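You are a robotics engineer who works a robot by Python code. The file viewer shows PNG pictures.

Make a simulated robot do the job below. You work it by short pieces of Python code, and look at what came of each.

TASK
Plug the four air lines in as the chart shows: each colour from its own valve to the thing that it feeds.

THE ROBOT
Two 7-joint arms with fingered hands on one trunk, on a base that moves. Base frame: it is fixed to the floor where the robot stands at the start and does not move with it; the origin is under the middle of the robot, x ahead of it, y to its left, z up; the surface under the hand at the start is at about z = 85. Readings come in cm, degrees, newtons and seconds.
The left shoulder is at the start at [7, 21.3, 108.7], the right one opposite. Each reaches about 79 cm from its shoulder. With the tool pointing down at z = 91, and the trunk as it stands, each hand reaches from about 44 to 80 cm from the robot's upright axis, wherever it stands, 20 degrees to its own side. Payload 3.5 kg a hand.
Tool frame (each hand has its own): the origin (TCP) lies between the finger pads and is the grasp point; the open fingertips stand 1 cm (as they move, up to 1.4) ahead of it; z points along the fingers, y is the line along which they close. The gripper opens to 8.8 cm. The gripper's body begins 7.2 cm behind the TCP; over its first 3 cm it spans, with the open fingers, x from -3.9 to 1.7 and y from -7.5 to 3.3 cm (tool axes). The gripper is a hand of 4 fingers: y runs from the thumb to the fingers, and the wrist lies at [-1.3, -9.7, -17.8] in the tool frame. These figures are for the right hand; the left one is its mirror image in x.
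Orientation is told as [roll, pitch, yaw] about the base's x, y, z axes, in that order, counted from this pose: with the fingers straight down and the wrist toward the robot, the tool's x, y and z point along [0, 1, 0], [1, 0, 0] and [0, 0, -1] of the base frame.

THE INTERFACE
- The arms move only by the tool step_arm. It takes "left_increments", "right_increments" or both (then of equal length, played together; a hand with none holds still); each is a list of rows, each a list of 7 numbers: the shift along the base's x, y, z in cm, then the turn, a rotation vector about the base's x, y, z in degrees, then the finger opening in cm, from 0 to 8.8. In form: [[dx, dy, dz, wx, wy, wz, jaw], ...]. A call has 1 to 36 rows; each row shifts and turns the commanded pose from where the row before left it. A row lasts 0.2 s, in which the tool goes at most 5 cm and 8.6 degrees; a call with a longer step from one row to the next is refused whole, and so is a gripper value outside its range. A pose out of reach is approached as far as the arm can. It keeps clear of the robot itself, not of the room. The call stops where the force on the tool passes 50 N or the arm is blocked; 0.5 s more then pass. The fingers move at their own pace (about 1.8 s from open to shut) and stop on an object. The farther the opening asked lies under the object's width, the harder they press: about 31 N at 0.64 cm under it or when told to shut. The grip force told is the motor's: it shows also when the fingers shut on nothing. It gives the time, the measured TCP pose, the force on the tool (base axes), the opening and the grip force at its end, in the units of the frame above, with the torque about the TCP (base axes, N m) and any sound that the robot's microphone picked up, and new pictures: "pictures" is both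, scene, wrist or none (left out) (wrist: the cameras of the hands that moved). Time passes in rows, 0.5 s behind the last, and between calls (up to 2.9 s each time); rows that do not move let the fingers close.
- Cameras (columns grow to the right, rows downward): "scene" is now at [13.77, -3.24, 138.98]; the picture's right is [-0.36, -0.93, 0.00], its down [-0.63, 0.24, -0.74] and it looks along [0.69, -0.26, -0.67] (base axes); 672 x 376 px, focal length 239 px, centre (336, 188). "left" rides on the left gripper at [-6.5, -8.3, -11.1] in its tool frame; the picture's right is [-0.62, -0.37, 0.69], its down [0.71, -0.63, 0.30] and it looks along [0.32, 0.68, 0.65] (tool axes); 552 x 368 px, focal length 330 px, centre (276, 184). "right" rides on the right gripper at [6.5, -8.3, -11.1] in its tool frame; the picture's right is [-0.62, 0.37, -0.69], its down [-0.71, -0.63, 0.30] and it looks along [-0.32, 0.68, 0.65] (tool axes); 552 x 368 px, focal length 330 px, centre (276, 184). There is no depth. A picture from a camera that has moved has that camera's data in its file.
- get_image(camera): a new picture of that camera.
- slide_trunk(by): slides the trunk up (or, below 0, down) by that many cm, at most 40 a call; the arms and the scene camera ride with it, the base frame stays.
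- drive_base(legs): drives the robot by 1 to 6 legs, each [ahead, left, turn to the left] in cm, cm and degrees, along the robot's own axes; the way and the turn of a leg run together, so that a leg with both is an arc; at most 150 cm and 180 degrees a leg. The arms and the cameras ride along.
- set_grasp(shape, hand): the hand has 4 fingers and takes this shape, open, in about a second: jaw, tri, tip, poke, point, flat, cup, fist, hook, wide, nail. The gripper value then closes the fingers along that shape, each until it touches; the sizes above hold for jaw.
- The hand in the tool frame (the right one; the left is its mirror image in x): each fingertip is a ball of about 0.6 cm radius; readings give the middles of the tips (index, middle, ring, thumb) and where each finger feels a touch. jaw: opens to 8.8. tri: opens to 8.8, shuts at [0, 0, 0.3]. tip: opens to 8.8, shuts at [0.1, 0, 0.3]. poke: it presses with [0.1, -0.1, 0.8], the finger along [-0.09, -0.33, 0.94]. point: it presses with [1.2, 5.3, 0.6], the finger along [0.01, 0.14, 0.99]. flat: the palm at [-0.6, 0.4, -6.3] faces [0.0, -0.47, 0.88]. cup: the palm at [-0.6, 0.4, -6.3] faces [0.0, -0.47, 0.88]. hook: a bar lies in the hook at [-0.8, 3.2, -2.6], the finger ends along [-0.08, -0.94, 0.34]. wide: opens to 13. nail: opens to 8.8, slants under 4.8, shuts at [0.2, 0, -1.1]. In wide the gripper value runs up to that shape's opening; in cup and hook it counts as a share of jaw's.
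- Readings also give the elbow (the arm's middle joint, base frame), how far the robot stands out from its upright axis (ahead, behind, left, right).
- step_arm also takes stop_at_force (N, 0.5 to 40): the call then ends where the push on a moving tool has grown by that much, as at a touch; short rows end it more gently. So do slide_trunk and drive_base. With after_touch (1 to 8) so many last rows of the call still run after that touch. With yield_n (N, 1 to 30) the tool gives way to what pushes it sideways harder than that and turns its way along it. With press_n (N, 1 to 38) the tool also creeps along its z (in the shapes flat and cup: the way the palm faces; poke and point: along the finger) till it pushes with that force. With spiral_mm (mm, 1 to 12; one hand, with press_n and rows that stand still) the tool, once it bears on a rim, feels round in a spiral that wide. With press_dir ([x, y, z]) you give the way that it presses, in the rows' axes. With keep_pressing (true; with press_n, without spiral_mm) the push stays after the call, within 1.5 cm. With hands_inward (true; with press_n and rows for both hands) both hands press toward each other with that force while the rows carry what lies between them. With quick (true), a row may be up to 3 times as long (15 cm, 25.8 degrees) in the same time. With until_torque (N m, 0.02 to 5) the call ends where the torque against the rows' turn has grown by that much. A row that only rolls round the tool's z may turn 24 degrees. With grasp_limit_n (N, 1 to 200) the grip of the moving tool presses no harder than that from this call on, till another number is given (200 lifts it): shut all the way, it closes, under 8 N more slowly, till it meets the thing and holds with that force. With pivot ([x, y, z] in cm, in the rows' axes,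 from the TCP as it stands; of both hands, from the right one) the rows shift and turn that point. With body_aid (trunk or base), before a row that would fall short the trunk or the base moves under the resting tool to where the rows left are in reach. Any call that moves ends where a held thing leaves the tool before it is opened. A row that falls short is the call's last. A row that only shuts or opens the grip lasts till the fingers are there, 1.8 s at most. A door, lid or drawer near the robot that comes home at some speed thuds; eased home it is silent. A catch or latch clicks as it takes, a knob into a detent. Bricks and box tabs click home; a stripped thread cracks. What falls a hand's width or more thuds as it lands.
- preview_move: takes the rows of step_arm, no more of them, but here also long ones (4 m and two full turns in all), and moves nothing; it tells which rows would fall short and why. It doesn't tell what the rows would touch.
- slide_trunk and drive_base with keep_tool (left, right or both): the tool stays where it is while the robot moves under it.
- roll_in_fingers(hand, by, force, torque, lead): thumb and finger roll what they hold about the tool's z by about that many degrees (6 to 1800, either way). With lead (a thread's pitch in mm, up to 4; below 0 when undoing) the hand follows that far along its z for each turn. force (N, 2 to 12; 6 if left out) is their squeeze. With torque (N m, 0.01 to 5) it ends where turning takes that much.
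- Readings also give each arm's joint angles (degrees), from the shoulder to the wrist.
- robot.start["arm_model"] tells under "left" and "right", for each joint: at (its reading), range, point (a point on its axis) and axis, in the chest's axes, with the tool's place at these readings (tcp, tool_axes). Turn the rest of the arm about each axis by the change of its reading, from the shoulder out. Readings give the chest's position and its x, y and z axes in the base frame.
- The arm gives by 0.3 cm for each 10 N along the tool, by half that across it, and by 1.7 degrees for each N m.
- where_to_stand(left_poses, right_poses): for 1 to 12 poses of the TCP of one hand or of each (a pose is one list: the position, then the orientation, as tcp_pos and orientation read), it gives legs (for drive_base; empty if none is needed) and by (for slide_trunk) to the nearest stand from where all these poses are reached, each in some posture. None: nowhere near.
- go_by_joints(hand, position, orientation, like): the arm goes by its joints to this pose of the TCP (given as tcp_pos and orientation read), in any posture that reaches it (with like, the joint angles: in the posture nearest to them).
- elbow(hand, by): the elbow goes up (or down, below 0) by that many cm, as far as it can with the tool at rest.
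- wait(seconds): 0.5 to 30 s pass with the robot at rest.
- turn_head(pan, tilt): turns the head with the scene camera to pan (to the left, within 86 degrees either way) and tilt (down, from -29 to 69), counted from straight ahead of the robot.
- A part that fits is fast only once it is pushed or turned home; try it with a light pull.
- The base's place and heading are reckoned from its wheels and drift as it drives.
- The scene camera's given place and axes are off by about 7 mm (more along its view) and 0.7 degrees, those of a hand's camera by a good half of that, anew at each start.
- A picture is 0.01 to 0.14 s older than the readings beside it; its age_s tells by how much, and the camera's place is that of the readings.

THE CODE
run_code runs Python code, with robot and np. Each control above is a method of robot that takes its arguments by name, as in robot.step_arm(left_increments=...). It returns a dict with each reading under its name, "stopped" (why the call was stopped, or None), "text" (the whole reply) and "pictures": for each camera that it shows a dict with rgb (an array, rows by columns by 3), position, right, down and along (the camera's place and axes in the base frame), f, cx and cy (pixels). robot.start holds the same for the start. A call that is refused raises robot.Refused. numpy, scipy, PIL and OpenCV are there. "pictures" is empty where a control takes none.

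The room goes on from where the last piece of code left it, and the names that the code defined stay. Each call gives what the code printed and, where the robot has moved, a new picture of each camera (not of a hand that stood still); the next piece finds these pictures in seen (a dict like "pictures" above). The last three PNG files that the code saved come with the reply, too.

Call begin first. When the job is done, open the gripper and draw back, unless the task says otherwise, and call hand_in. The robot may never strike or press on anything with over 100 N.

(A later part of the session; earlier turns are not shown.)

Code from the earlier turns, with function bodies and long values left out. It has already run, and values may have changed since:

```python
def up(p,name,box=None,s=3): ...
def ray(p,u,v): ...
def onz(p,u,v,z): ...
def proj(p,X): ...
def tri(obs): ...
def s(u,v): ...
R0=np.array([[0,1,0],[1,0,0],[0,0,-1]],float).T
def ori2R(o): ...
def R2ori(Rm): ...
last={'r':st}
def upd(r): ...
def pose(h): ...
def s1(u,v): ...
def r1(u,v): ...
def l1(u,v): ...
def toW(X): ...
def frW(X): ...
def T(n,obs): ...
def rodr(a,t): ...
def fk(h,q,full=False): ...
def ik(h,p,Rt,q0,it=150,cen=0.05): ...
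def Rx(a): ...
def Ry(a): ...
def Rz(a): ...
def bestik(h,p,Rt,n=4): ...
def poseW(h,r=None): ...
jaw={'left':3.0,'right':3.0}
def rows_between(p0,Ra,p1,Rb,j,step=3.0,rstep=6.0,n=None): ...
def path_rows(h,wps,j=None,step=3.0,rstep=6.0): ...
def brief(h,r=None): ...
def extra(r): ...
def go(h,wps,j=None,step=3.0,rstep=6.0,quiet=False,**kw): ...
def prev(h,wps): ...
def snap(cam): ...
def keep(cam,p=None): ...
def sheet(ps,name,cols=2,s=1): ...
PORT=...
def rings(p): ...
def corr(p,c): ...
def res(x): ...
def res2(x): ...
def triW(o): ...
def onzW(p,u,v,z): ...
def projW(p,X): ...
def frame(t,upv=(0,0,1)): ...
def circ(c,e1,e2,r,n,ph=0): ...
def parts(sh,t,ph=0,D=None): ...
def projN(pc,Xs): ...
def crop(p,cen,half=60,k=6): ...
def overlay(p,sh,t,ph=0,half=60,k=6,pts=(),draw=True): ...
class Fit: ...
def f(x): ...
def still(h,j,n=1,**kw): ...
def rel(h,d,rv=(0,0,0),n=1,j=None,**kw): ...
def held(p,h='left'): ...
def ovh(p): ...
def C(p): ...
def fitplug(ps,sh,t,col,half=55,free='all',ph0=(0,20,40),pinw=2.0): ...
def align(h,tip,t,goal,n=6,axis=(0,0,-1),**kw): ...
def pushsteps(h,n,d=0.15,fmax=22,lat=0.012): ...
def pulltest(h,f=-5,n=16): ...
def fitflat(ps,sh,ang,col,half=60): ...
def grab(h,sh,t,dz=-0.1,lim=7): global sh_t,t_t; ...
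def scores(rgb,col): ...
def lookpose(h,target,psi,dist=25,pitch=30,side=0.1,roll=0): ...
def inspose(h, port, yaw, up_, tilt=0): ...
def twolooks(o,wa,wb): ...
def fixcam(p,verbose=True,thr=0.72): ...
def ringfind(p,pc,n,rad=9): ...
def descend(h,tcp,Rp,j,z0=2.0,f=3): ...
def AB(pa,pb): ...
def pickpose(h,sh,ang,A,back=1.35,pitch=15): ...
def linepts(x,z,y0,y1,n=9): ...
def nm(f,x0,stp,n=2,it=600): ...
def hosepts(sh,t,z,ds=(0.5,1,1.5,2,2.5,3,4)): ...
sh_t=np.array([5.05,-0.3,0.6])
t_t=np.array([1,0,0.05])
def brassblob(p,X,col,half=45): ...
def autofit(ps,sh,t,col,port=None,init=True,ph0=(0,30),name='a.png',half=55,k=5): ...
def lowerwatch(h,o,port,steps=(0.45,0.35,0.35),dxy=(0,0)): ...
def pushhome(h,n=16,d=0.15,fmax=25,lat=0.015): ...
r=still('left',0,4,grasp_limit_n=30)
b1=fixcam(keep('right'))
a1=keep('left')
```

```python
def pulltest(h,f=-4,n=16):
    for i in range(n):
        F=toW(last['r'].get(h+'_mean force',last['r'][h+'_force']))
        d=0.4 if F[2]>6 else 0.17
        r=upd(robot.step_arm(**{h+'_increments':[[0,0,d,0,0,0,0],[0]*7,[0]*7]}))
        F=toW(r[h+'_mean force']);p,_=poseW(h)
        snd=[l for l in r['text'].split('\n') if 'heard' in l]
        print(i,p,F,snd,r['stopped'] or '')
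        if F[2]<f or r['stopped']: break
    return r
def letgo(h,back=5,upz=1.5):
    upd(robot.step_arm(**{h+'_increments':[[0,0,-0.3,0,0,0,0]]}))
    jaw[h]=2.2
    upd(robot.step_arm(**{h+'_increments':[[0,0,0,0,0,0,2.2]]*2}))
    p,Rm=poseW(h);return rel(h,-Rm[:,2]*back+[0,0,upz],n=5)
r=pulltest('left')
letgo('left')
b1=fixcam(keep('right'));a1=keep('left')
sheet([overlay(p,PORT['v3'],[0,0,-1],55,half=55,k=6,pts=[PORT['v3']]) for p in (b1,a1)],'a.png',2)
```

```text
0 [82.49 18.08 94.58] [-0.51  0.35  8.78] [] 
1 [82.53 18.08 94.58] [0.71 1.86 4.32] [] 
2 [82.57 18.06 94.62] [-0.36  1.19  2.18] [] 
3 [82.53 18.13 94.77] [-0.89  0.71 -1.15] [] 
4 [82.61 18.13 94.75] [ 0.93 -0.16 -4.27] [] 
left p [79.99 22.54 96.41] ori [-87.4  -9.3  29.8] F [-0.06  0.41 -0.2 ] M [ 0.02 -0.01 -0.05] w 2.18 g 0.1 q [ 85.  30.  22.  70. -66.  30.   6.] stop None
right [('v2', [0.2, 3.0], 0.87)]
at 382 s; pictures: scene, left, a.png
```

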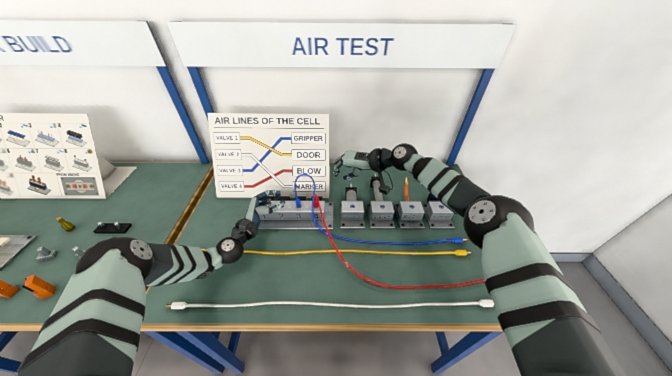

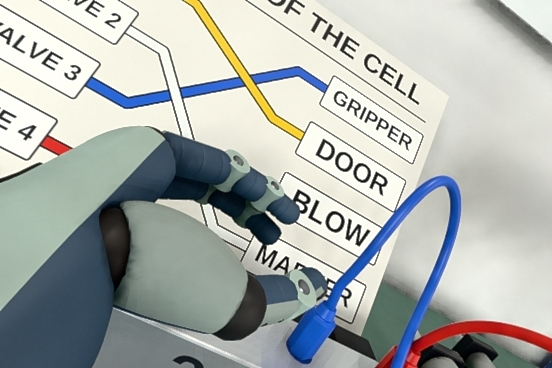

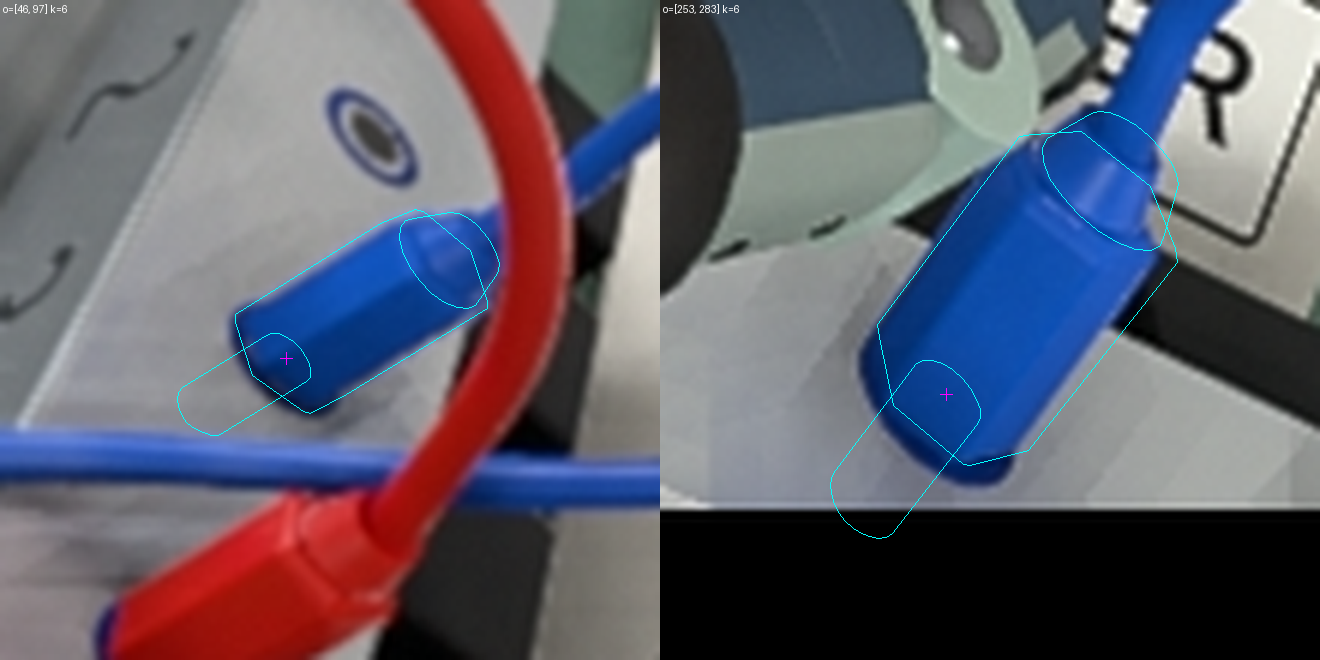

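```python
wp=[([74,30,102],Rz(20)@Rx(-55)@R0),([58,46,99],Rx(-10)@R0),([53,48,95],R0)]
prev('left',wp+[([53,41.5,86],Rx(3)@R0)])
go('left',wp,j=2.0)
a=keep('left')
go('left',[([54,42,91],Rx(3)@R0)])
b=keep('left')
sh,t,ang=fitflat([a,b],[52.1,46.4],90,'white',half=70)
sheet([overlay(p,sh,t,half=120,k=3,pts=hosepts(sh,t,85.75)) for p in (a,b)],'a.png')
```

```text
every row is in reach
left fingertips at the last pose, as now bent (base frame): [[65.9, 17.0, 85.5], [66.5, 18.4, 85.7], [64.8, 20.3, 90.7], [63.0, 19.0, 85.7]]
left p [52.98 47.9  94.96] ori [-0.1 -0.2 -0.2] F [0.67 0.49 0.4 ] M [-0.02  0.01  0.05] w 2.03 g 0.0 q [148.  28. -47. 125. -35.  10. -50.] stop None
left p [54.01 41.9  90.85] ori [2.8 0.  0.2] F [-0.09 -0.04  0.  ] M [0.03 0.   0.01] w 2.03 g 0.1 q [139.  24. -33. 131. -29.  27. -45.] stop None
fit [52.01 46.56 85.75] 91.11954693611301
at 388 s; pictures: scene, left, a.png
```

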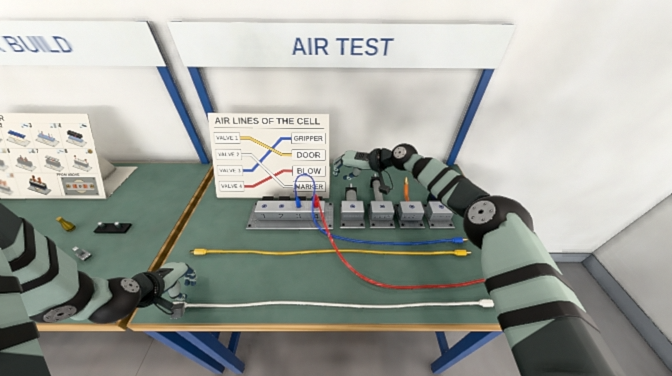

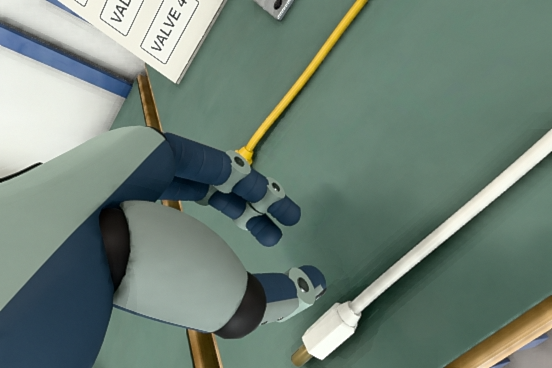

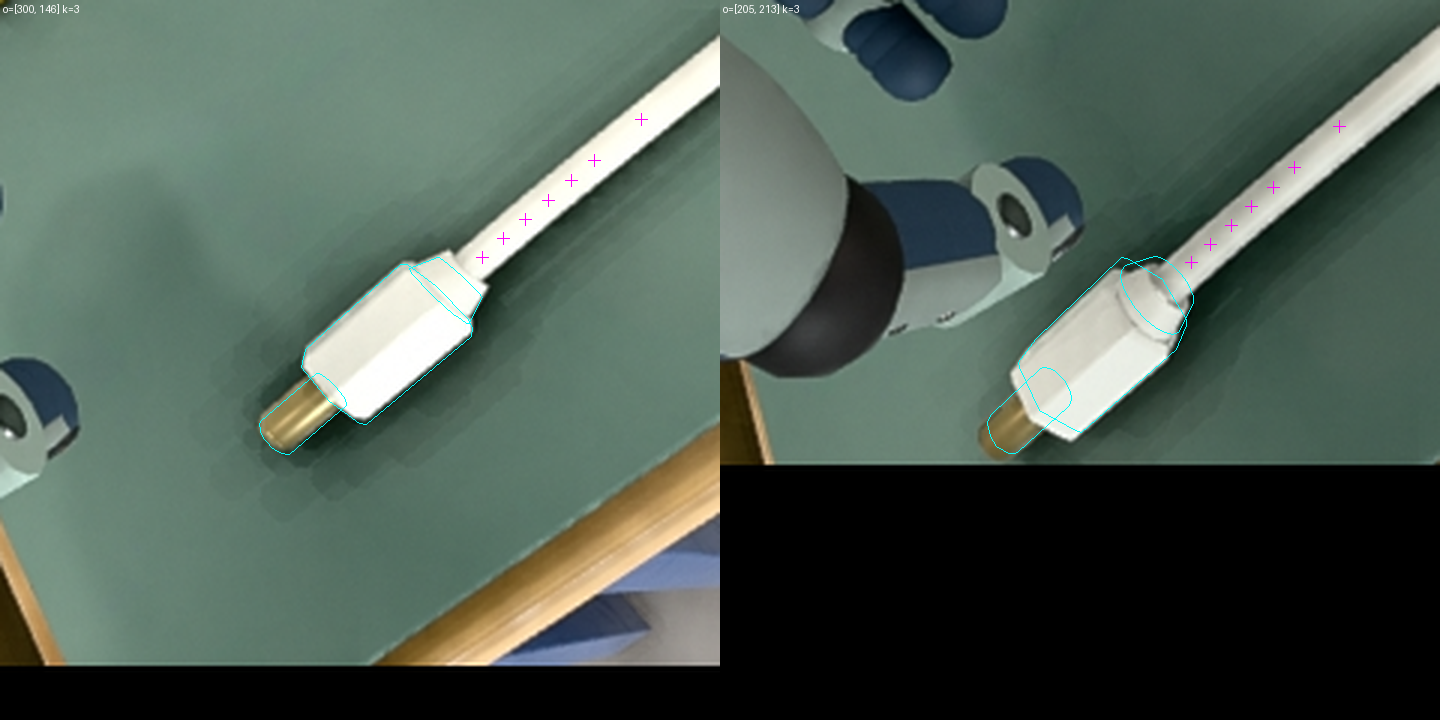

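```python
def hosepick(h,sh,t,ang,back=4.65,A=3,dz=-0.1):
    global sh_t,t_t
    tcp,Rp=pickpose(h,sh,ang,A,back=back,pitch=0);tcp[2]=86.1
    go(h,[(tcp+[0,0,3.5],Rp)],j=2.0,quiet=True)
    r=descend(h,tcp,Rp,2.0)
    rel(h,[0,0,dz])
    r=still(h,0,4,grasp_limit_n=8);print(r[h+'_fingertips'])
    p,Rm=poseW(h);sh_t=Rm.T@(np.array(sh)-p);t_t=Rm.T@t;sh_t[1]=-0.3;print(sh_t,t_t)
    a0=keep(h)
    r=rel(h,np.array([0,0,4])-0.3*t,n=6);print(r[h+'_fingertips'])
    a1=keep(h)
    sheet([a0,a1],'a.png',2,1.3)
hosepick('left',sh,t,ang)
```

```text
left p [52.16 41.77 86.08] ori [ 3.1 -0.2  1.1] F [-0.04  0.09  0.1 ] M [-0.01 -0.01  0.03] w 2.02 g 0.2 q [129.  31. -30. 130. -33.  35. -52.] stop stopped in row 14 (left hand): the force on the tool changed by as much as was asked; the commanded pose now lies on the row's line, as far along as the tool got
   > left_touch: [[-1.12, 1.61, 0.93], -, -, -]
   > stopped in row 14 (left hand): the force on the tool changed by as much as was asked; the commanded pose now lies on the row's line, as far along as the tool got
[array([53.82, 41.13, 85.58]), array([50.48, 41.76, 85.77])]
left p [52.12 41.78 86.07] ori [ 3.1 -0.3  1.1] F [ 0.74 -0.24  1.2 ] M [-0.06 -0.06  0.03] w 2.02 g 0.1 q [129.  31. -30. 130. -33.  35. -52.] stop None
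   > left_touch: [[-1.06, 1.67, 0.99], -, -, -]
left p [52.03 41.87 86.  ] ori [ 3.1 -0.2  1.3] F [-0.53  1.3   5.2 ] M [ 0.01  0.05 -0.01] w 0.0 g 8.0 q [129.  31. -30. 130. -33.  35. -52.] stop None
   > left_mean force: [1.26, -0.12, 3.8]
   > left_touch: [-, -, -, [-0.3, -1.33, 1.03]]
   > right_mean force: [0.0, 0.04, -0.22]
[[-0.79, 0.49, 0.45], [0.72, 0.47, 0.46], [2.06, -0.61, -5.07], [0.1, -0.85, 0.43]]
[ 4.67 -0.3   0.5 ] [1.   0.   0.05]
left p [52.01 41.64 90.06] ori [ 3.1 -0.2  1.3] F [-0.57 -0.45  0.6 ] M [ 0.06  0.02 -0.02] w 0.0 g 7.7 q [138.  26. -34. 134. -31.  31. -50.] stop None
[[-0.79, 0.49, 0.45], [0.72, 0.47, 0.46], [2.05, -0.32, -5.47], [0.1, -0.85, 0.43]]
at 397 s; pictures: scene, left, a.png
```

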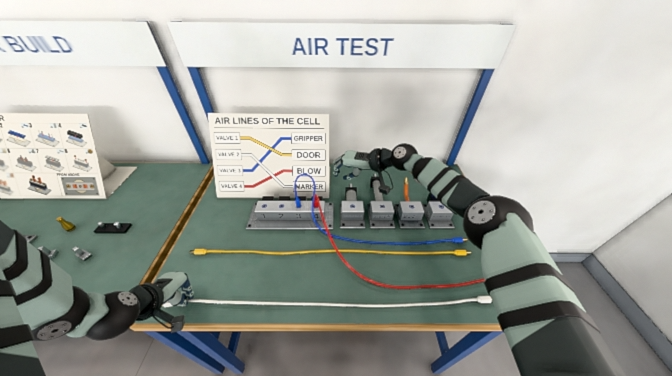

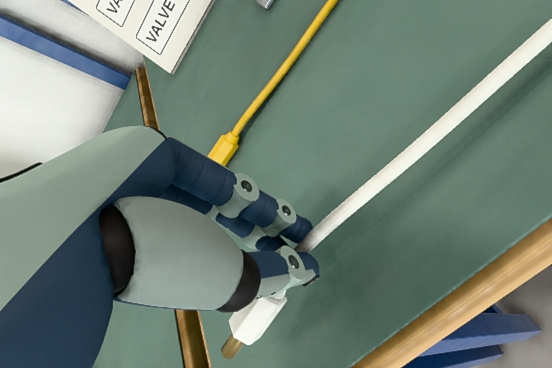

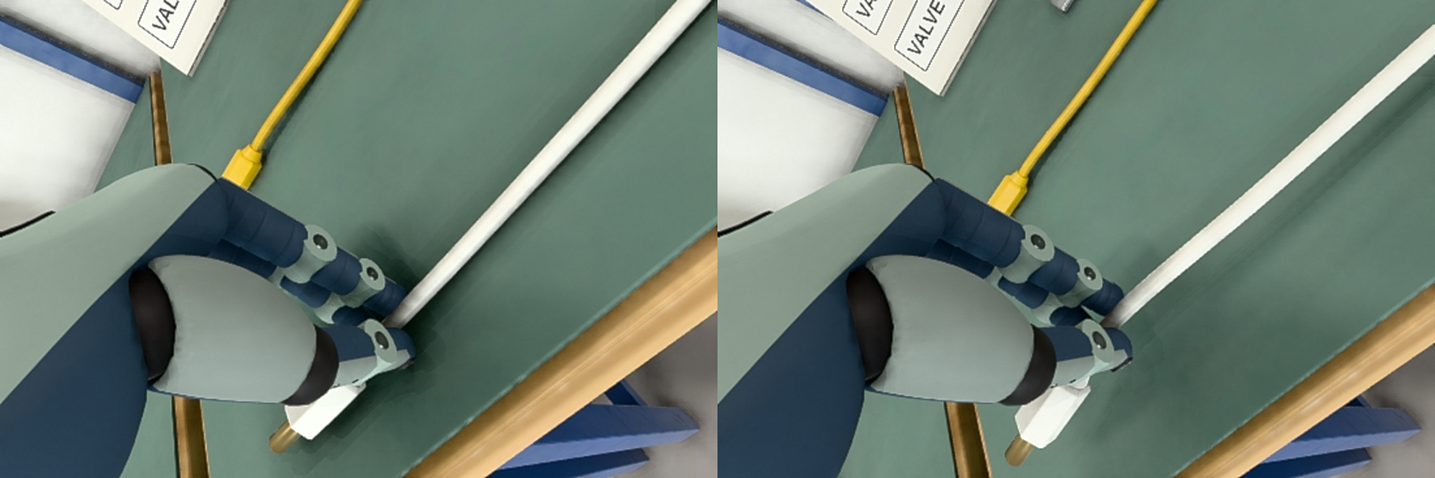

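```python
tgt,Ri=inspose('left','v2',28,2.5,0);Ri=Rz(28)@Ry(-6)@Rx(-87)@R0;print(tgt)
wp=[([58,38,97],Rz(10)@Rx(-10)@R0),([66,28,101],Rz(20)@Rx(-55)@R0),(tgt+[-5,1,2],Ri),(tgt,Ri)]
prev('left',wp)
r=go('left',wp,step=1.5,rstep=4)
w1=lookpose('right',PORT['v2']+[0,0,2.5],58,33,pitch=28,roll=10,side=0.05);print(w1[0])
go('right',[w1],quiet=True)
b1=fixcam(keep('right'));a1=fixcam(keep('left'))
sh,t=held(a1)
sh2,t2,ph=autofit([b1,a1],sh,[0,0,-1],'white','v2')
```

```text
[82.44 23.62 98.86]
every row is in reach
left fingertips at the last pose, as now bent (base frame): [[85.8, -9.7, 99.6], [86.0, -9.7, 98.1], [84.7, -3.7, 96.9], [84.5, -9.8, 98.7]]
left p [82.5  23.72 98.59] ori [-87.1  -6.6  28.1] F [0.19 0.08 0.9 ] M [ 0.02 -0.02  0.01] w 0.0 g 8.5 q [ 89.  31.  24.  67. -58.  24.  14.] stop None
[ 79.78   6.19 104.21]
right [('v1', [-0.6, 1.4], 0.86), ('v2', [-0.4, 1.8], 0.9)]
left []
tip [-0.03  0.21  2.02] axis [ 0.04  0.15 -0.99] ph 28
at 405 s; pictures: scene, right, left, a.png
```

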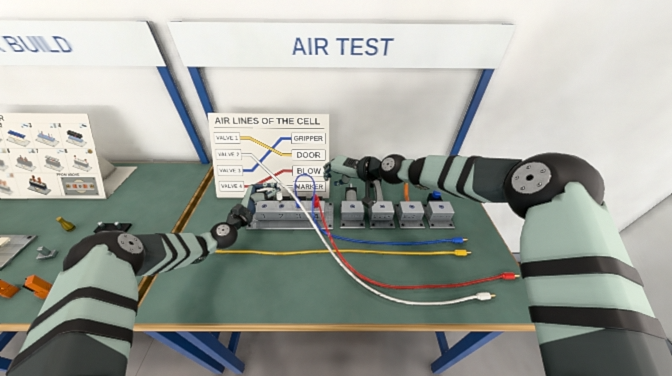

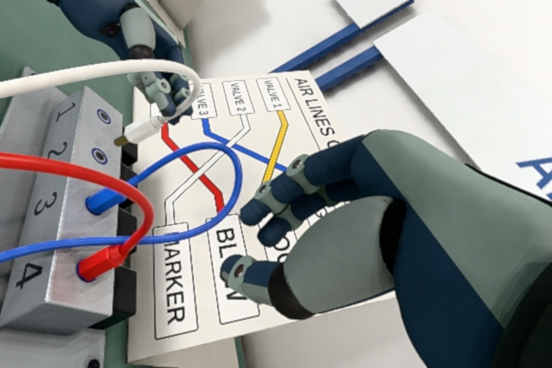

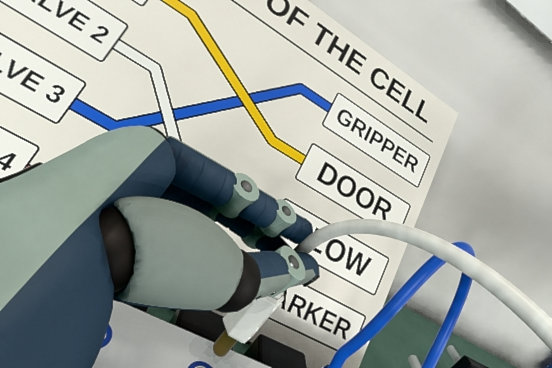

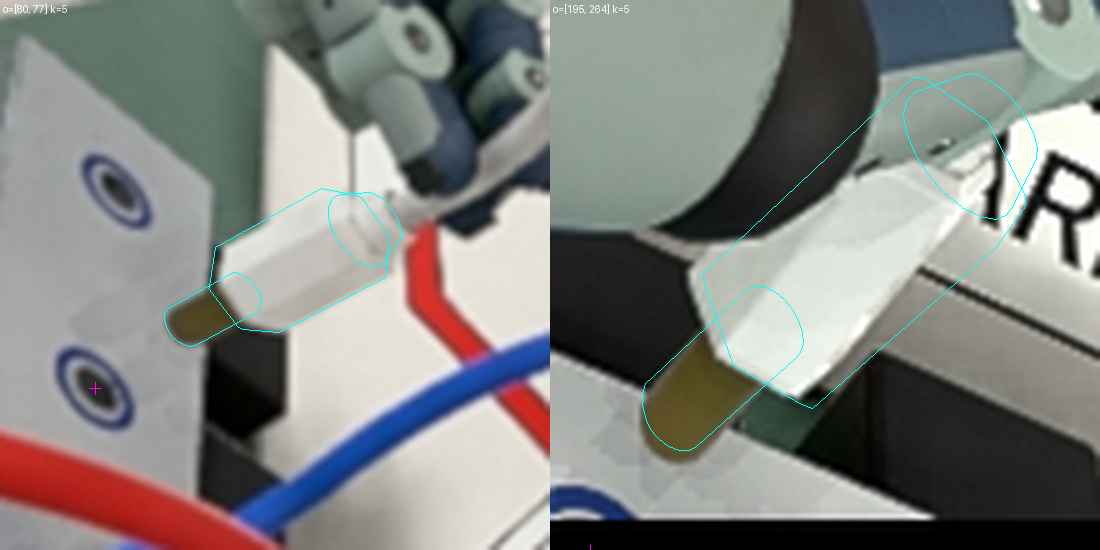

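```python
def manual(items,k=5):
    # items: (picture, crop origin, tip px, second px on the axis) in crop pixels
    X,e=triW([(p,*(np.array(o)+np.array(q)/k)) for p,o,q,q2 in items]);ns=[]
    for p,o,q,q2 in items:
        d1=ray(C(p),*(np.array(o)+np.array(q)/k))[1];d2=ray(C(p),*(np.array(o)+np.array(q2)/k))[1];n=np.cross(d1,d2);ns.append(n/np.linalg.norm(n))
    ax=np.linalg.svd(np.array(ns))[2][-1];ax=toW(ax);ax*=-np.sign(ax[2])
    return X+0.12*ax,ax,e
tip,t2,e=manual([(b1,(80,77),(187,325),(405,215)),(a1,(195,264),(124,426),(289,231))]);print(tip-PORT['v2'],t2,e)
r=align('left',tip,t2,PORT['v2']+[0,0,0.5],n=6)
b1=fixcam(keep('right'));a1=fixcam(keep('left'))
sheet([overlay(p,PORT['v2']+[0,0,2.1],[0,0,-1],28,half=55,k=6,pts=[PORT['v2']]) for p in (b1,a1)],'a.png',2)
```

```text
[-0.09  0.18  2.01] [-0.04  0.07 -1.  ] [[-1.1, -0.1], [0.7, -2.0]]
left p [82.49 23.72 97.2 ] ori [-91.7  -6.1  28.5] F [-0.32 -0.02 -1.1 ] M [-0.01 -0.02 -0.02] w 0.0 g 7.5 q [ 82.  29.  26.  58. -62.  24.  18.] stop None
right [('v1', [0.6, 3.2], 0.87), ('v2', [1.0, 3.4], 0.86)]
left []
at 407 s; pictures: scene, left, a.png
```

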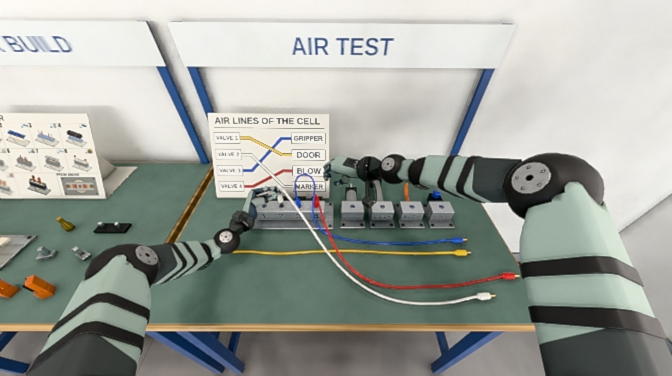

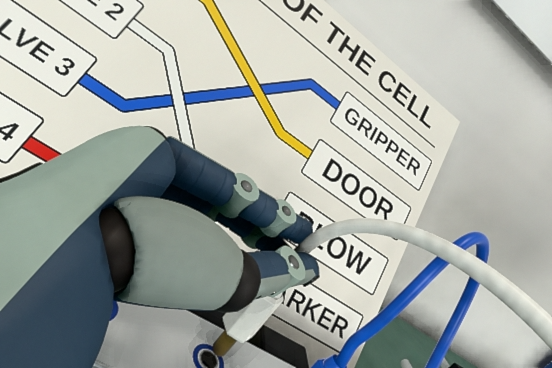

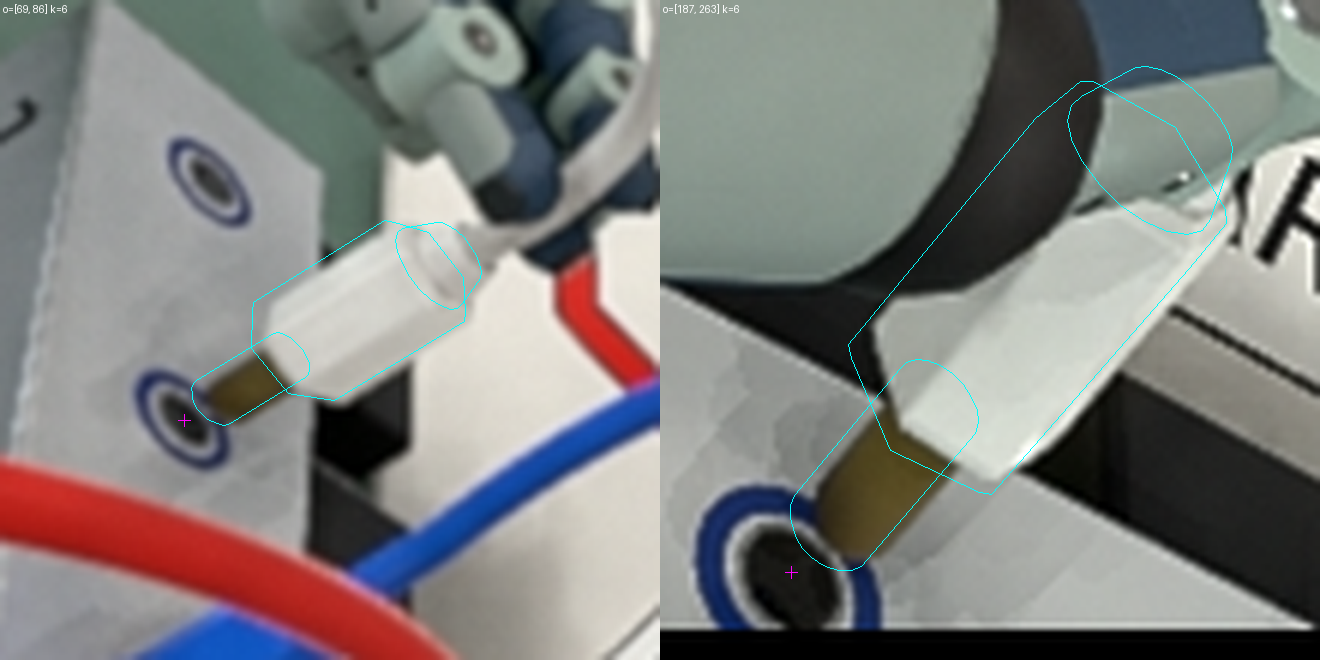

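```python
tip,t2,e=manual([(b1,(69,86),(230,398),(475,248)),(a1,(187,263),(196,520),(460,210))],k=6);print(tip-PORT['v2'],t2,e)
d=PORT['v2']-tip
rel('left',[d[0],d[1],d[2]+0.3],n=2)
b1,a1=lowerwatch('left','right','v2',steps=(0.2,0.3,0.3,0.3))
```

```text
[-0.01 -0.09  0.73] [-0. -0. -1.] [[-0.8, 0.0], [0.5, -1.5]]
left p [82.52 23.88 96.54] ori [-91.7  -6.1  28.6] F [-0.3  0.2 -1.2] M [ 0.04  0.01 -0.01] w 0.0 g 8.3 q [ 80.  29.  26.  57. -62.  23.  18.] stop None
[82.47 23.83 96.52] [-0.38 -0.39 -0.31] 
[82.42 23.75 96.29] [ 0.47 -0.31 -0.38] 
[82.32 23.82 96.08] [-0.08  0.07  0.47] 
[82.38 23.86 95.93] [-0.29 -0.16  3.44] 
right [('v1', [0.8, 3.2], 0.85), ('v2', [1.0, 3.4], 0.81)]
left [('v2', [-1.4, 2.8], 0.78)]
at 413 s; pictures: scene, left, a.png
```

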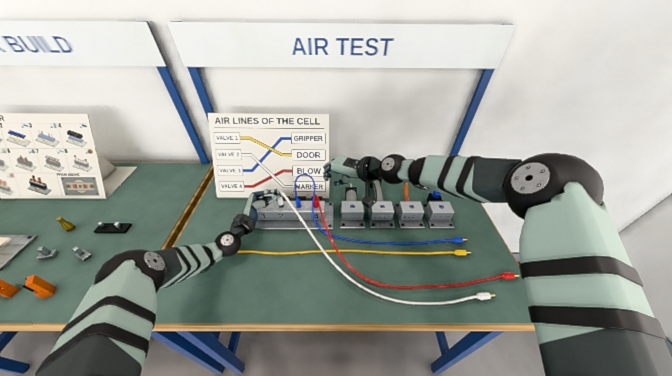

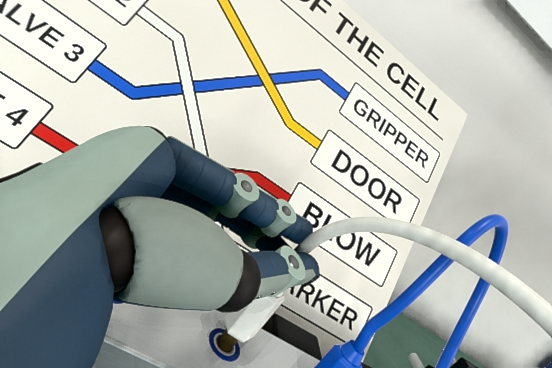

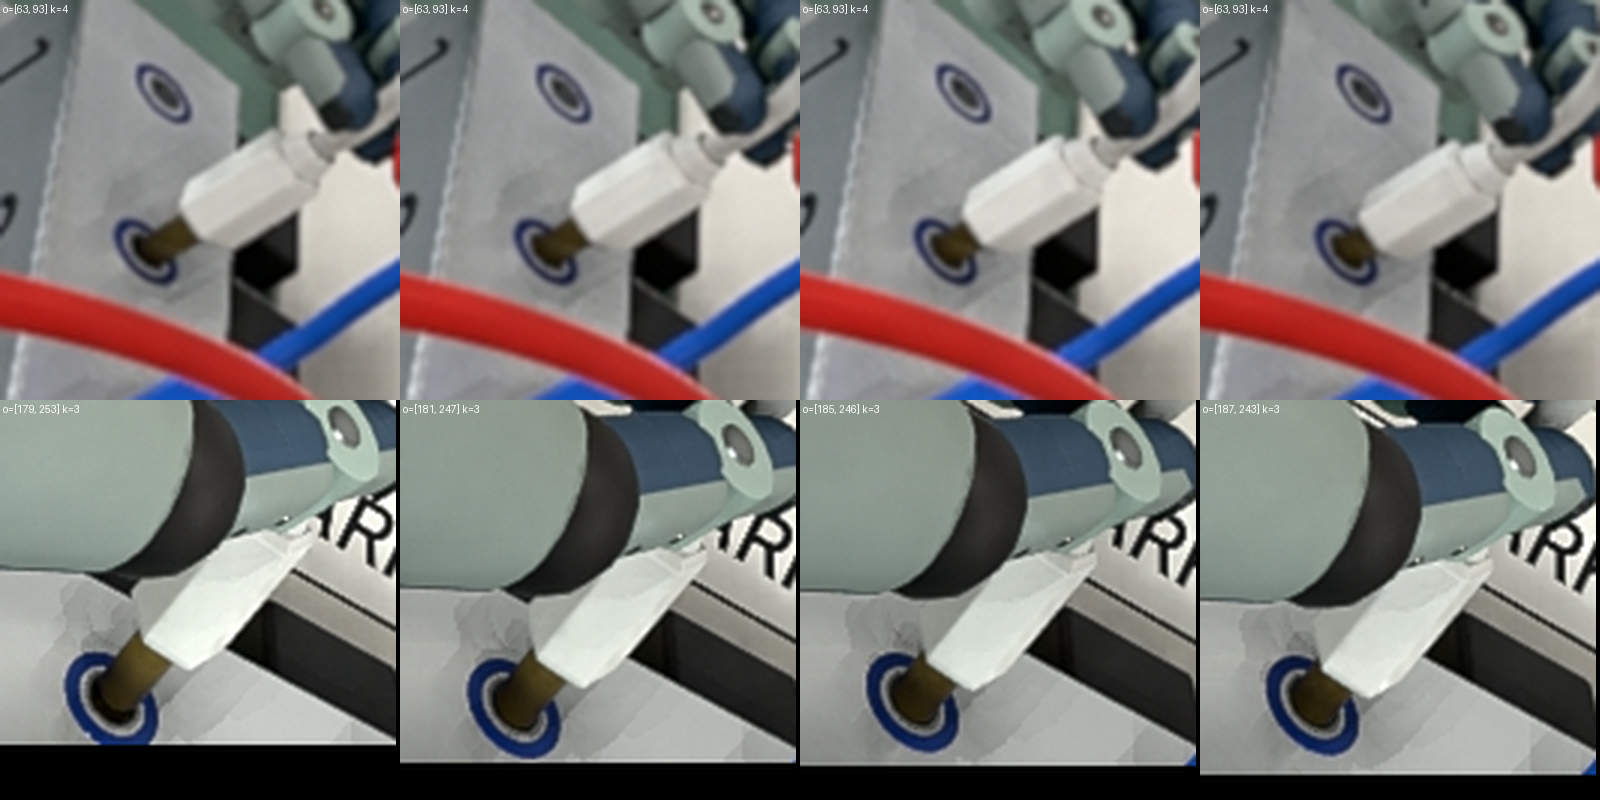

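```python
r=still('left',0,3,grasp_limit_n=18)
r=pushsteps('left',3,d=0.15,fmax=7,lat=0.02)
r=still('left',0,3,grasp_limit_n=30)
ok=pushhome('left',18);print(ok)
b1=fixcam(keep('right'));a1=keep('left')
sheet([overlay(p,PORT['v2'],[0,0,-1],28,half=55,k=6,pts=[PORT['v2']]) for p in (b1,a1)],'a.png',2)
```

```text
left p [82.31 23.88 95.76] ori [-91.9  -6.3  28.6] F [-0.41 -0.6   1.7 ] M [ 0.01 -0.06 -0.01] w 0.0 g 7.9 q [ 78.  28.  27.  54. -63.  23.  19.] stop None
   > left_mean force: [-0.05, 0.02, 1.71]
   > left_touch: [-, [1.22, 0.0, 0.39], -, -]
   > right_mean force: [0.11, -0.17, 0.16]
0 [82.54 23.78 95.67] [0.4  0.07 2.38] 0.0 15.9 [] 
1 [82.48 23.8  95.38] [0.12 0.49 2.27] 0.0 13.5 [] 
2 [82.43 23.96 95.42] [ 0.43  0.42 -0.6 ] 0.0 4.7 [] 
left p [82.46 23.97 95.41] ori [-91.9  -6.2  28.6] F [ 0.04 -0.09 -0.9 ] M [ 0.05 -0.05  0.02] w 0.0 g 4.9 q [ 78.  28.  27.  53. -63.  23.  19.] stop None
   > left_mean force: [0.34, 0.22, -0.61]
   > left_touch: [-, [0.84, -0.25, 0.48], -, -]
   > right_mean force: [0.19, 0.12, 0.03]
0 [82.29 23.98 95.27] [0.23 0.65 2.11] 4.4 [] 
1 [82.33 24.05 95.22] [0.45 0.3  3.3 ] 5.3 [] 
2 [82.35 24.05 95.18] [0.06 0.49 3.87] 5.5 [] 
3 [82.31 23.89 94.92] [0.58 0.73 3.28] 4.9 [] 
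4 [82.17 24.04 94.66] [0.   0.48 4.4 ] 4.8 [] 
5 [82.44 24.01 94.69] [0.35 1.06 5.95] 4.9 [] 
6 [82.5  24.02 94.62] [0.15 0.77 6.77] 4.9 [] 
7 [82.49 23.99 94.6 ] [0.13 0.96 7.96] 4.8 [] 
8 [82.39 23.99 94.63] [0.39 0.89 8.62] 4.9 [] 
9 [82.48 24.05 94.44] [0.18 1.11 9.88] 4.6 [] 
10 [82.54 24.14 94.43] [ 0.08  1.08 11.64] 5.4 [] 
11 [82.44 24.17 94.3 ] [-0.23  1.32 12.78] 4.3 [] 
12 [82.44 24.14 94.34] [-0.96  1.67 13.09] 5.3 [] 
13 [82.53 24.2  94.1 ] [-1.42  1.63 15.27] 4.5 [] 
14 [82.52 24.19 94.08] [-1.08  2.14 16.5 ] 5.0 [] 
15 [82.29 24.2  93.8 ] [-0.91  1.87 13.34] 5.3 ['heard: snap'] 
16 [82.48 24.14 93.71] [-1.22  1.85 15.49] 5.6 [] 
True
right []
at 431 s; pictures: scene, left, a.png
```

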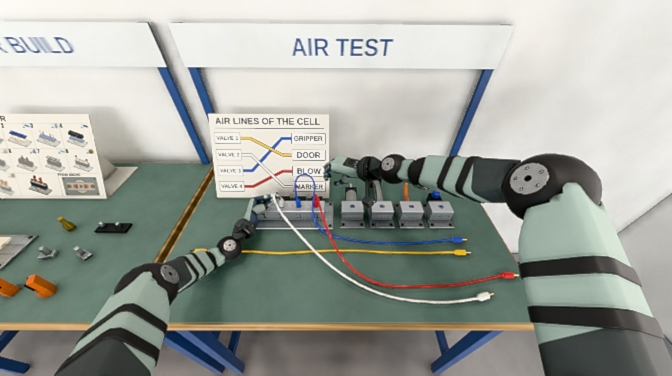

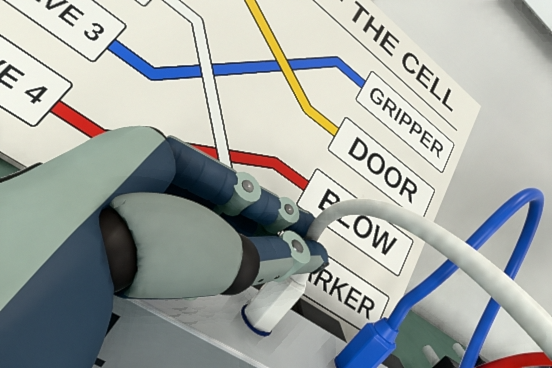

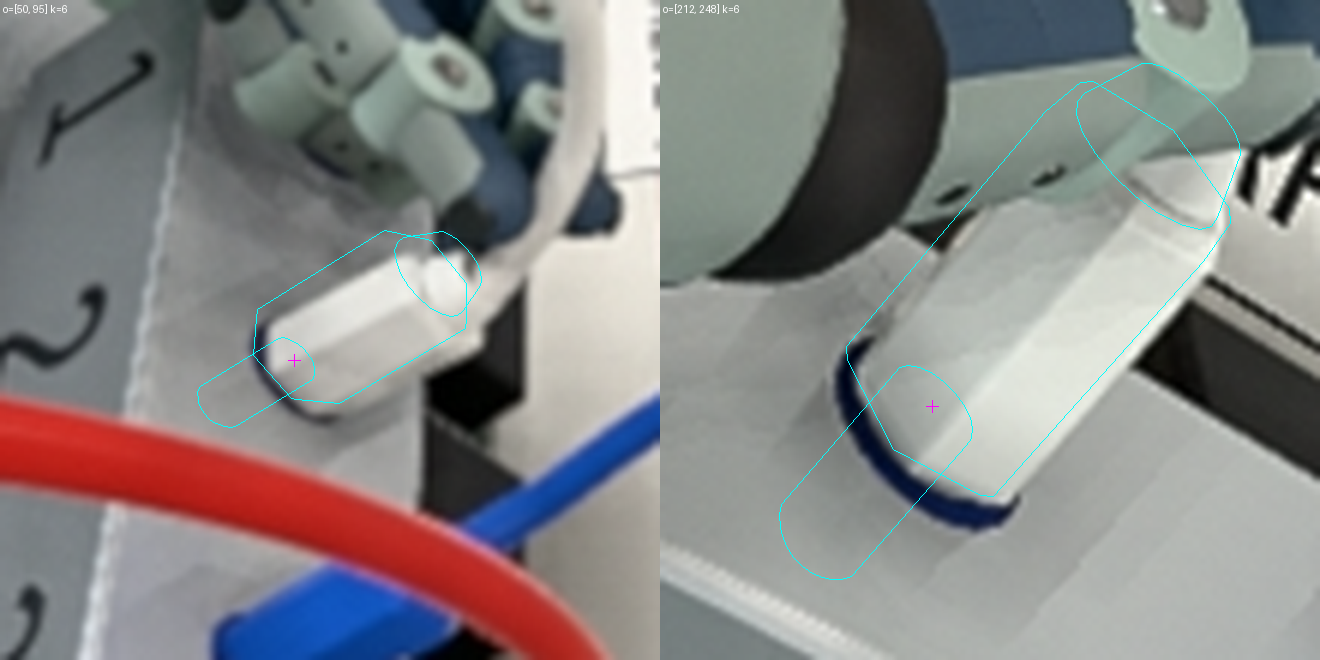

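```python
r=pulltest('left',f=-3,n=9)
letgo('left')
b1=fixcam(keep('right'));a1=keep('left')
sheet([overlay(p,PORT['v2'],[0,0,-1],28,half=55,k=6,pts=[PORT['v2']]) for p in (b1,a1)],'a.png',2)
```

```text
0 [82.42 24.26 93.76] [-0.82  2.05 11.79] [] 
1 [82.69 24.34 93.88] [0.48 1.36 9.97] [] 
2 [82.64 24.33 93.92] [1.52 1.44 2.73] [] 
3 [82.48 24.36 93.89] [ 2.66  1.63 -0.37] [] 
4 [82.49 24.38 93.92] [ 2.49  1.41 -2.26] [] 
5 [82.43 24.35 93.94] [ 2.91  1.79 -3.36] [] 
left p [79.97 28.52 95.56] ori [-91.8  -6.1  28.5] F [0.72 0.62 0.1 ] M [0.01 0.   0.01] w 2.42 g 0.0 q [ 79.  34.  24.  57. -69.  21.  18.] stop None
right [('v1', [1.4, 1.6], 0.86)]
at 440 s; pictures: scene, left, a.png
```

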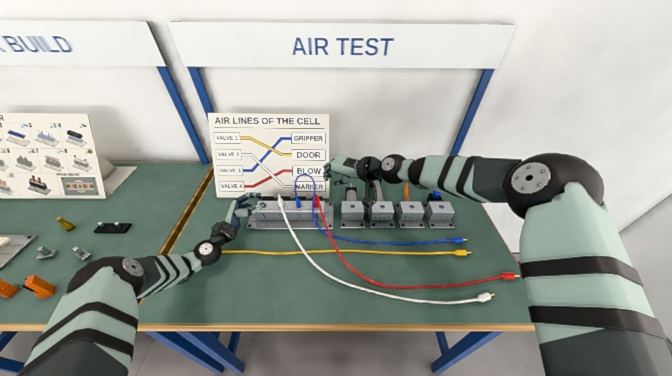

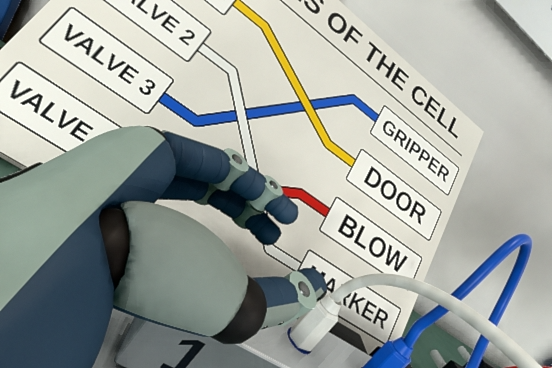

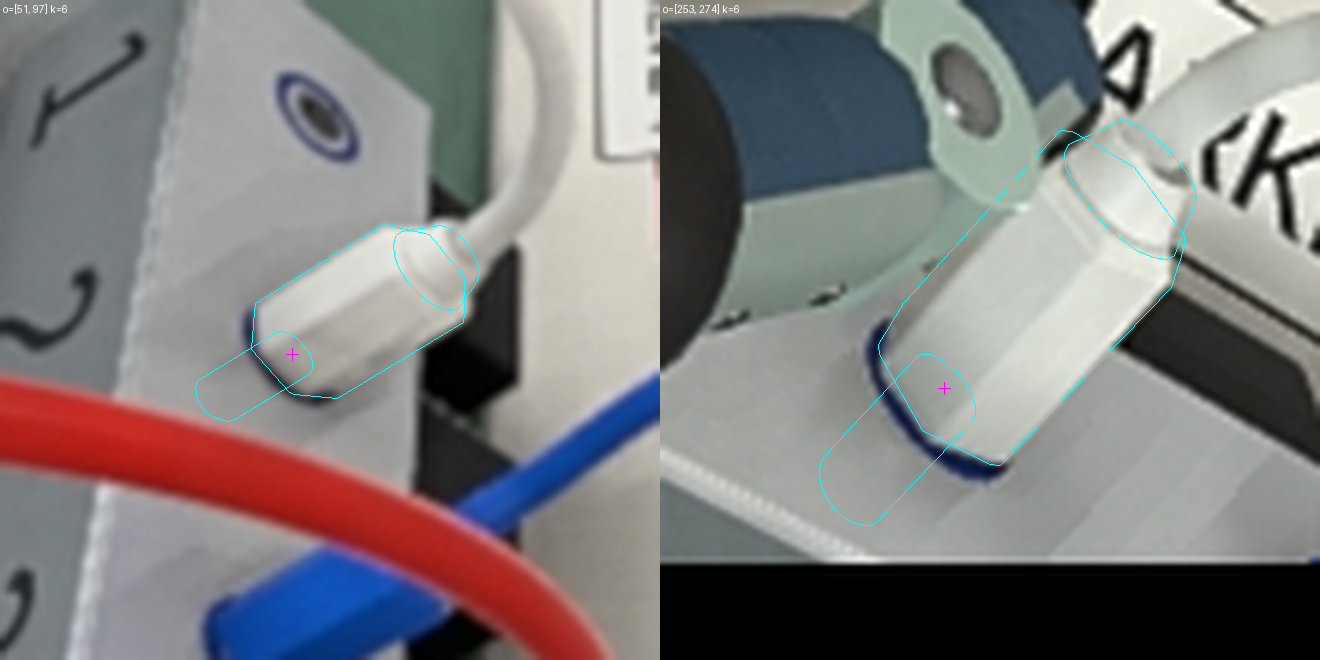

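```python
wp=[([75,35,101],Rz(20)@Rx(-60)@R0),([69,46,99],Rx(-15)@R0),([68,49,95],R0)]
prev('left',wp+[([68,43,86],Rx(3)@R0)])
go('left',wp,j=2.0)
a=keep('left')
go('left',[([69,43.5,91],Rx(3)@R0)])
b=keep('left')
sh,t,ang=fitflat([a,b],[67.9,47.6],90,'yellow',half=70)
sheet([overlay(p,sh,t,half=120,k=3,pts=hosepts(sh,t,85.75)) for p in (a,b)],'a.png')
```

```text
every row is in reach
left fingertips at the last pose, as now bent (base frame): [[80.5, 13.0, 85.6], [81.1, 14.3, 85.6], [79.4, 16.2, 90.6], [77.6, 15.0, 85.7]]
left p [68.05 49.08 94.9 ] ori [-0.3  0.1 -0.4] F [-0.13  0.59  0.  ] M [ 0.01 -0.02  0.02] w 1.78 g 0.1 q [129.  19. -35.  92. -34.  -0. -21.] stop None
left p [68.99 43.6  91.08] ori [ 3.3  0.  -0. ] F [-0.41 -0.6  -0.7 ] M [-0.01 -0.05 -0.03] w 1.78 g 0.0 q [124.  11. -28.  98. -26.  11. -16.] stop None
fit [67.55 47.49 85.75] 91.27270899732368
at 446 s; pictures: scene, left, a.png
```

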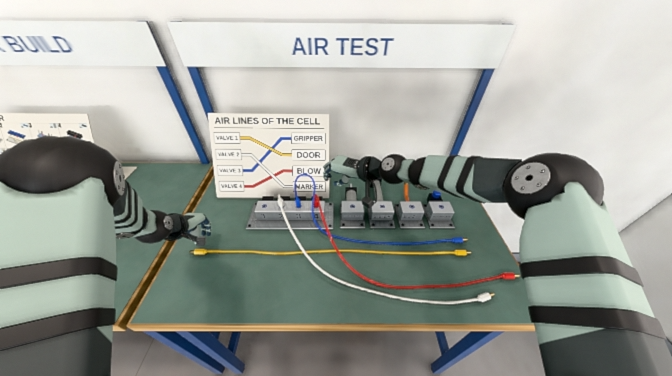

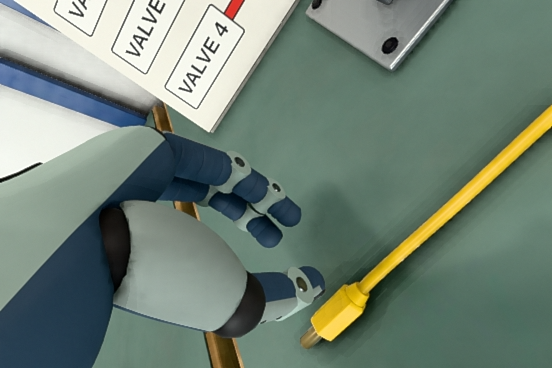

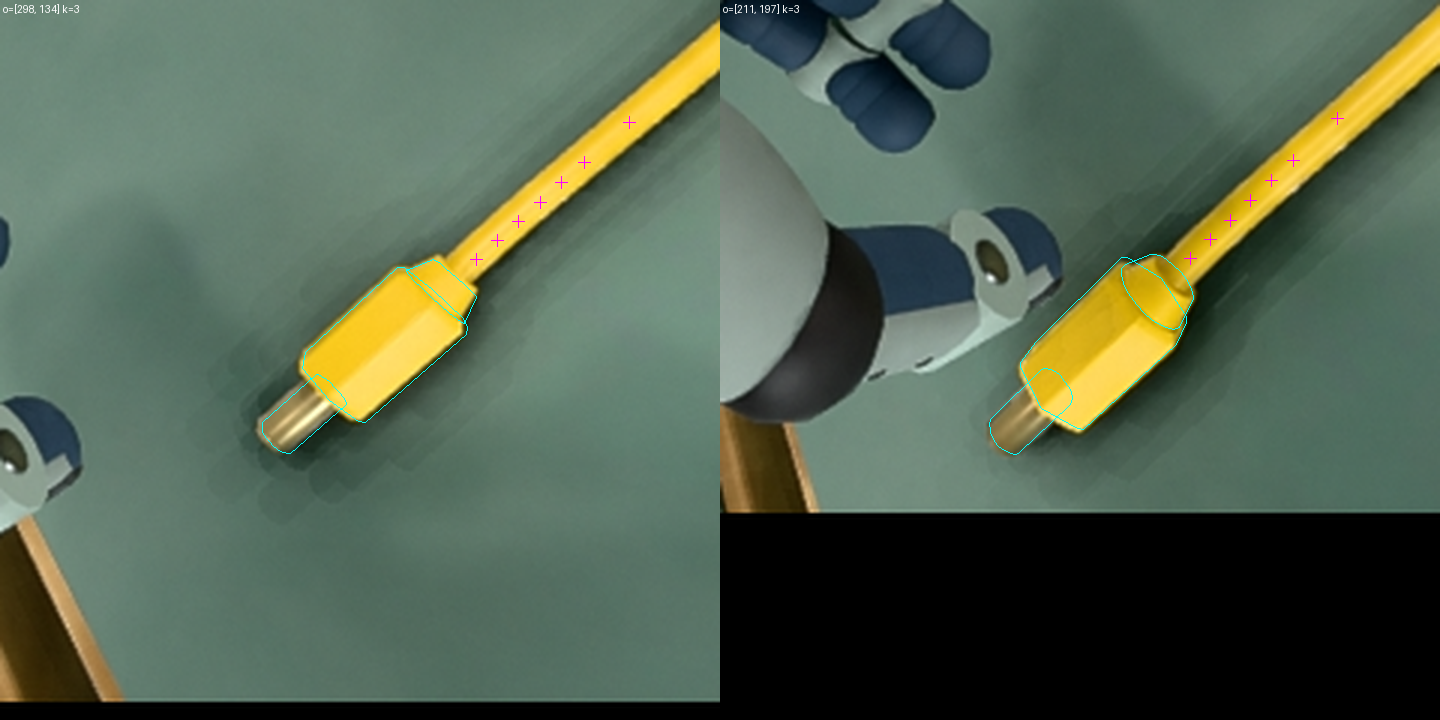

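```python
hosepick('left',sh,t,ang,back=4.9,dz=-0.17)
```

```text
left p [67.64 42.45 86.08] ori [3.2 0.  1.1] F [0.07 0.89 0.8 ] M [-0.04 -0.02 -0.01] w 1.78 g 0.0 q [117.  11. -25.  98. -24.  18. -16.] stop stopped in row 12 (left hand): the force on the tool changed by as much as was asked; the commanded pose now lies on the row's line, as far along as the tool got
   > left_touch: [[-1.1, 1.58, 0.97], -, -, -]
   > stopped in row 12 (left hand): the force on the tool changed by as much as was asked; the commanded pose now lies on the row's line, as far along as the tool got
[array([69.13, 41.75, 85.69]), array([65.96, 42.52, 85.85])]
left p [67.61 42.4  86.06] ori [ 3.3 -0.1  1.1] F [0.24 0.74 3.9 ] M [-0.03  0.03  0.  ] w 1.87 g 0.0 q [117.  11. -25.  98. -24.  18. -16.] stop None
   > left_touch: [[-1.04, 1.57, 0.96], -, -, [-0.24, -2.02, 1.07]]
left p [67.68 42.35 86.21] ori [3.3 0.  1. ] F [-0.79 -0.97  5.8 ] M [-0.04  0.1   0.03] w 0.02 g 7.9 q [117.  11. -25.  98. -24.  18. -16.] stop None
   > left_mean force: [-1.22, 0.6, 4.98]
   > left_touch: [-, -, -, [-0.16, -1.65, 1.16]]
   > right_mean force: [-0.21, -0.11, 0.07]
[[-0.91, 0.35, 0.4], [0.71, 0.27, 0.51], [2.1, -0.62, -4.6], [0.07, -1.17, 0.54]]
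[ 5.1  -0.3   0.76] [ 1.   -0.    0.06]
left p [67.53 42.1  89.87] ori [3.2 0.  1.1] F [-0.13 -0.48 -0.8 ] M [0.02 0.02 0.02] w 0.02 g 7.9 q [124.  10. -26. 102. -25.  15. -16.] stop None
[[-0.91, 0.35, 0.4], [0.56, 0.24, 0.41], [2.14, -0.48, -5.45], [-0.11, -1.0, 0.51]]
at 454 s; pictures: scene, left, a.png
```

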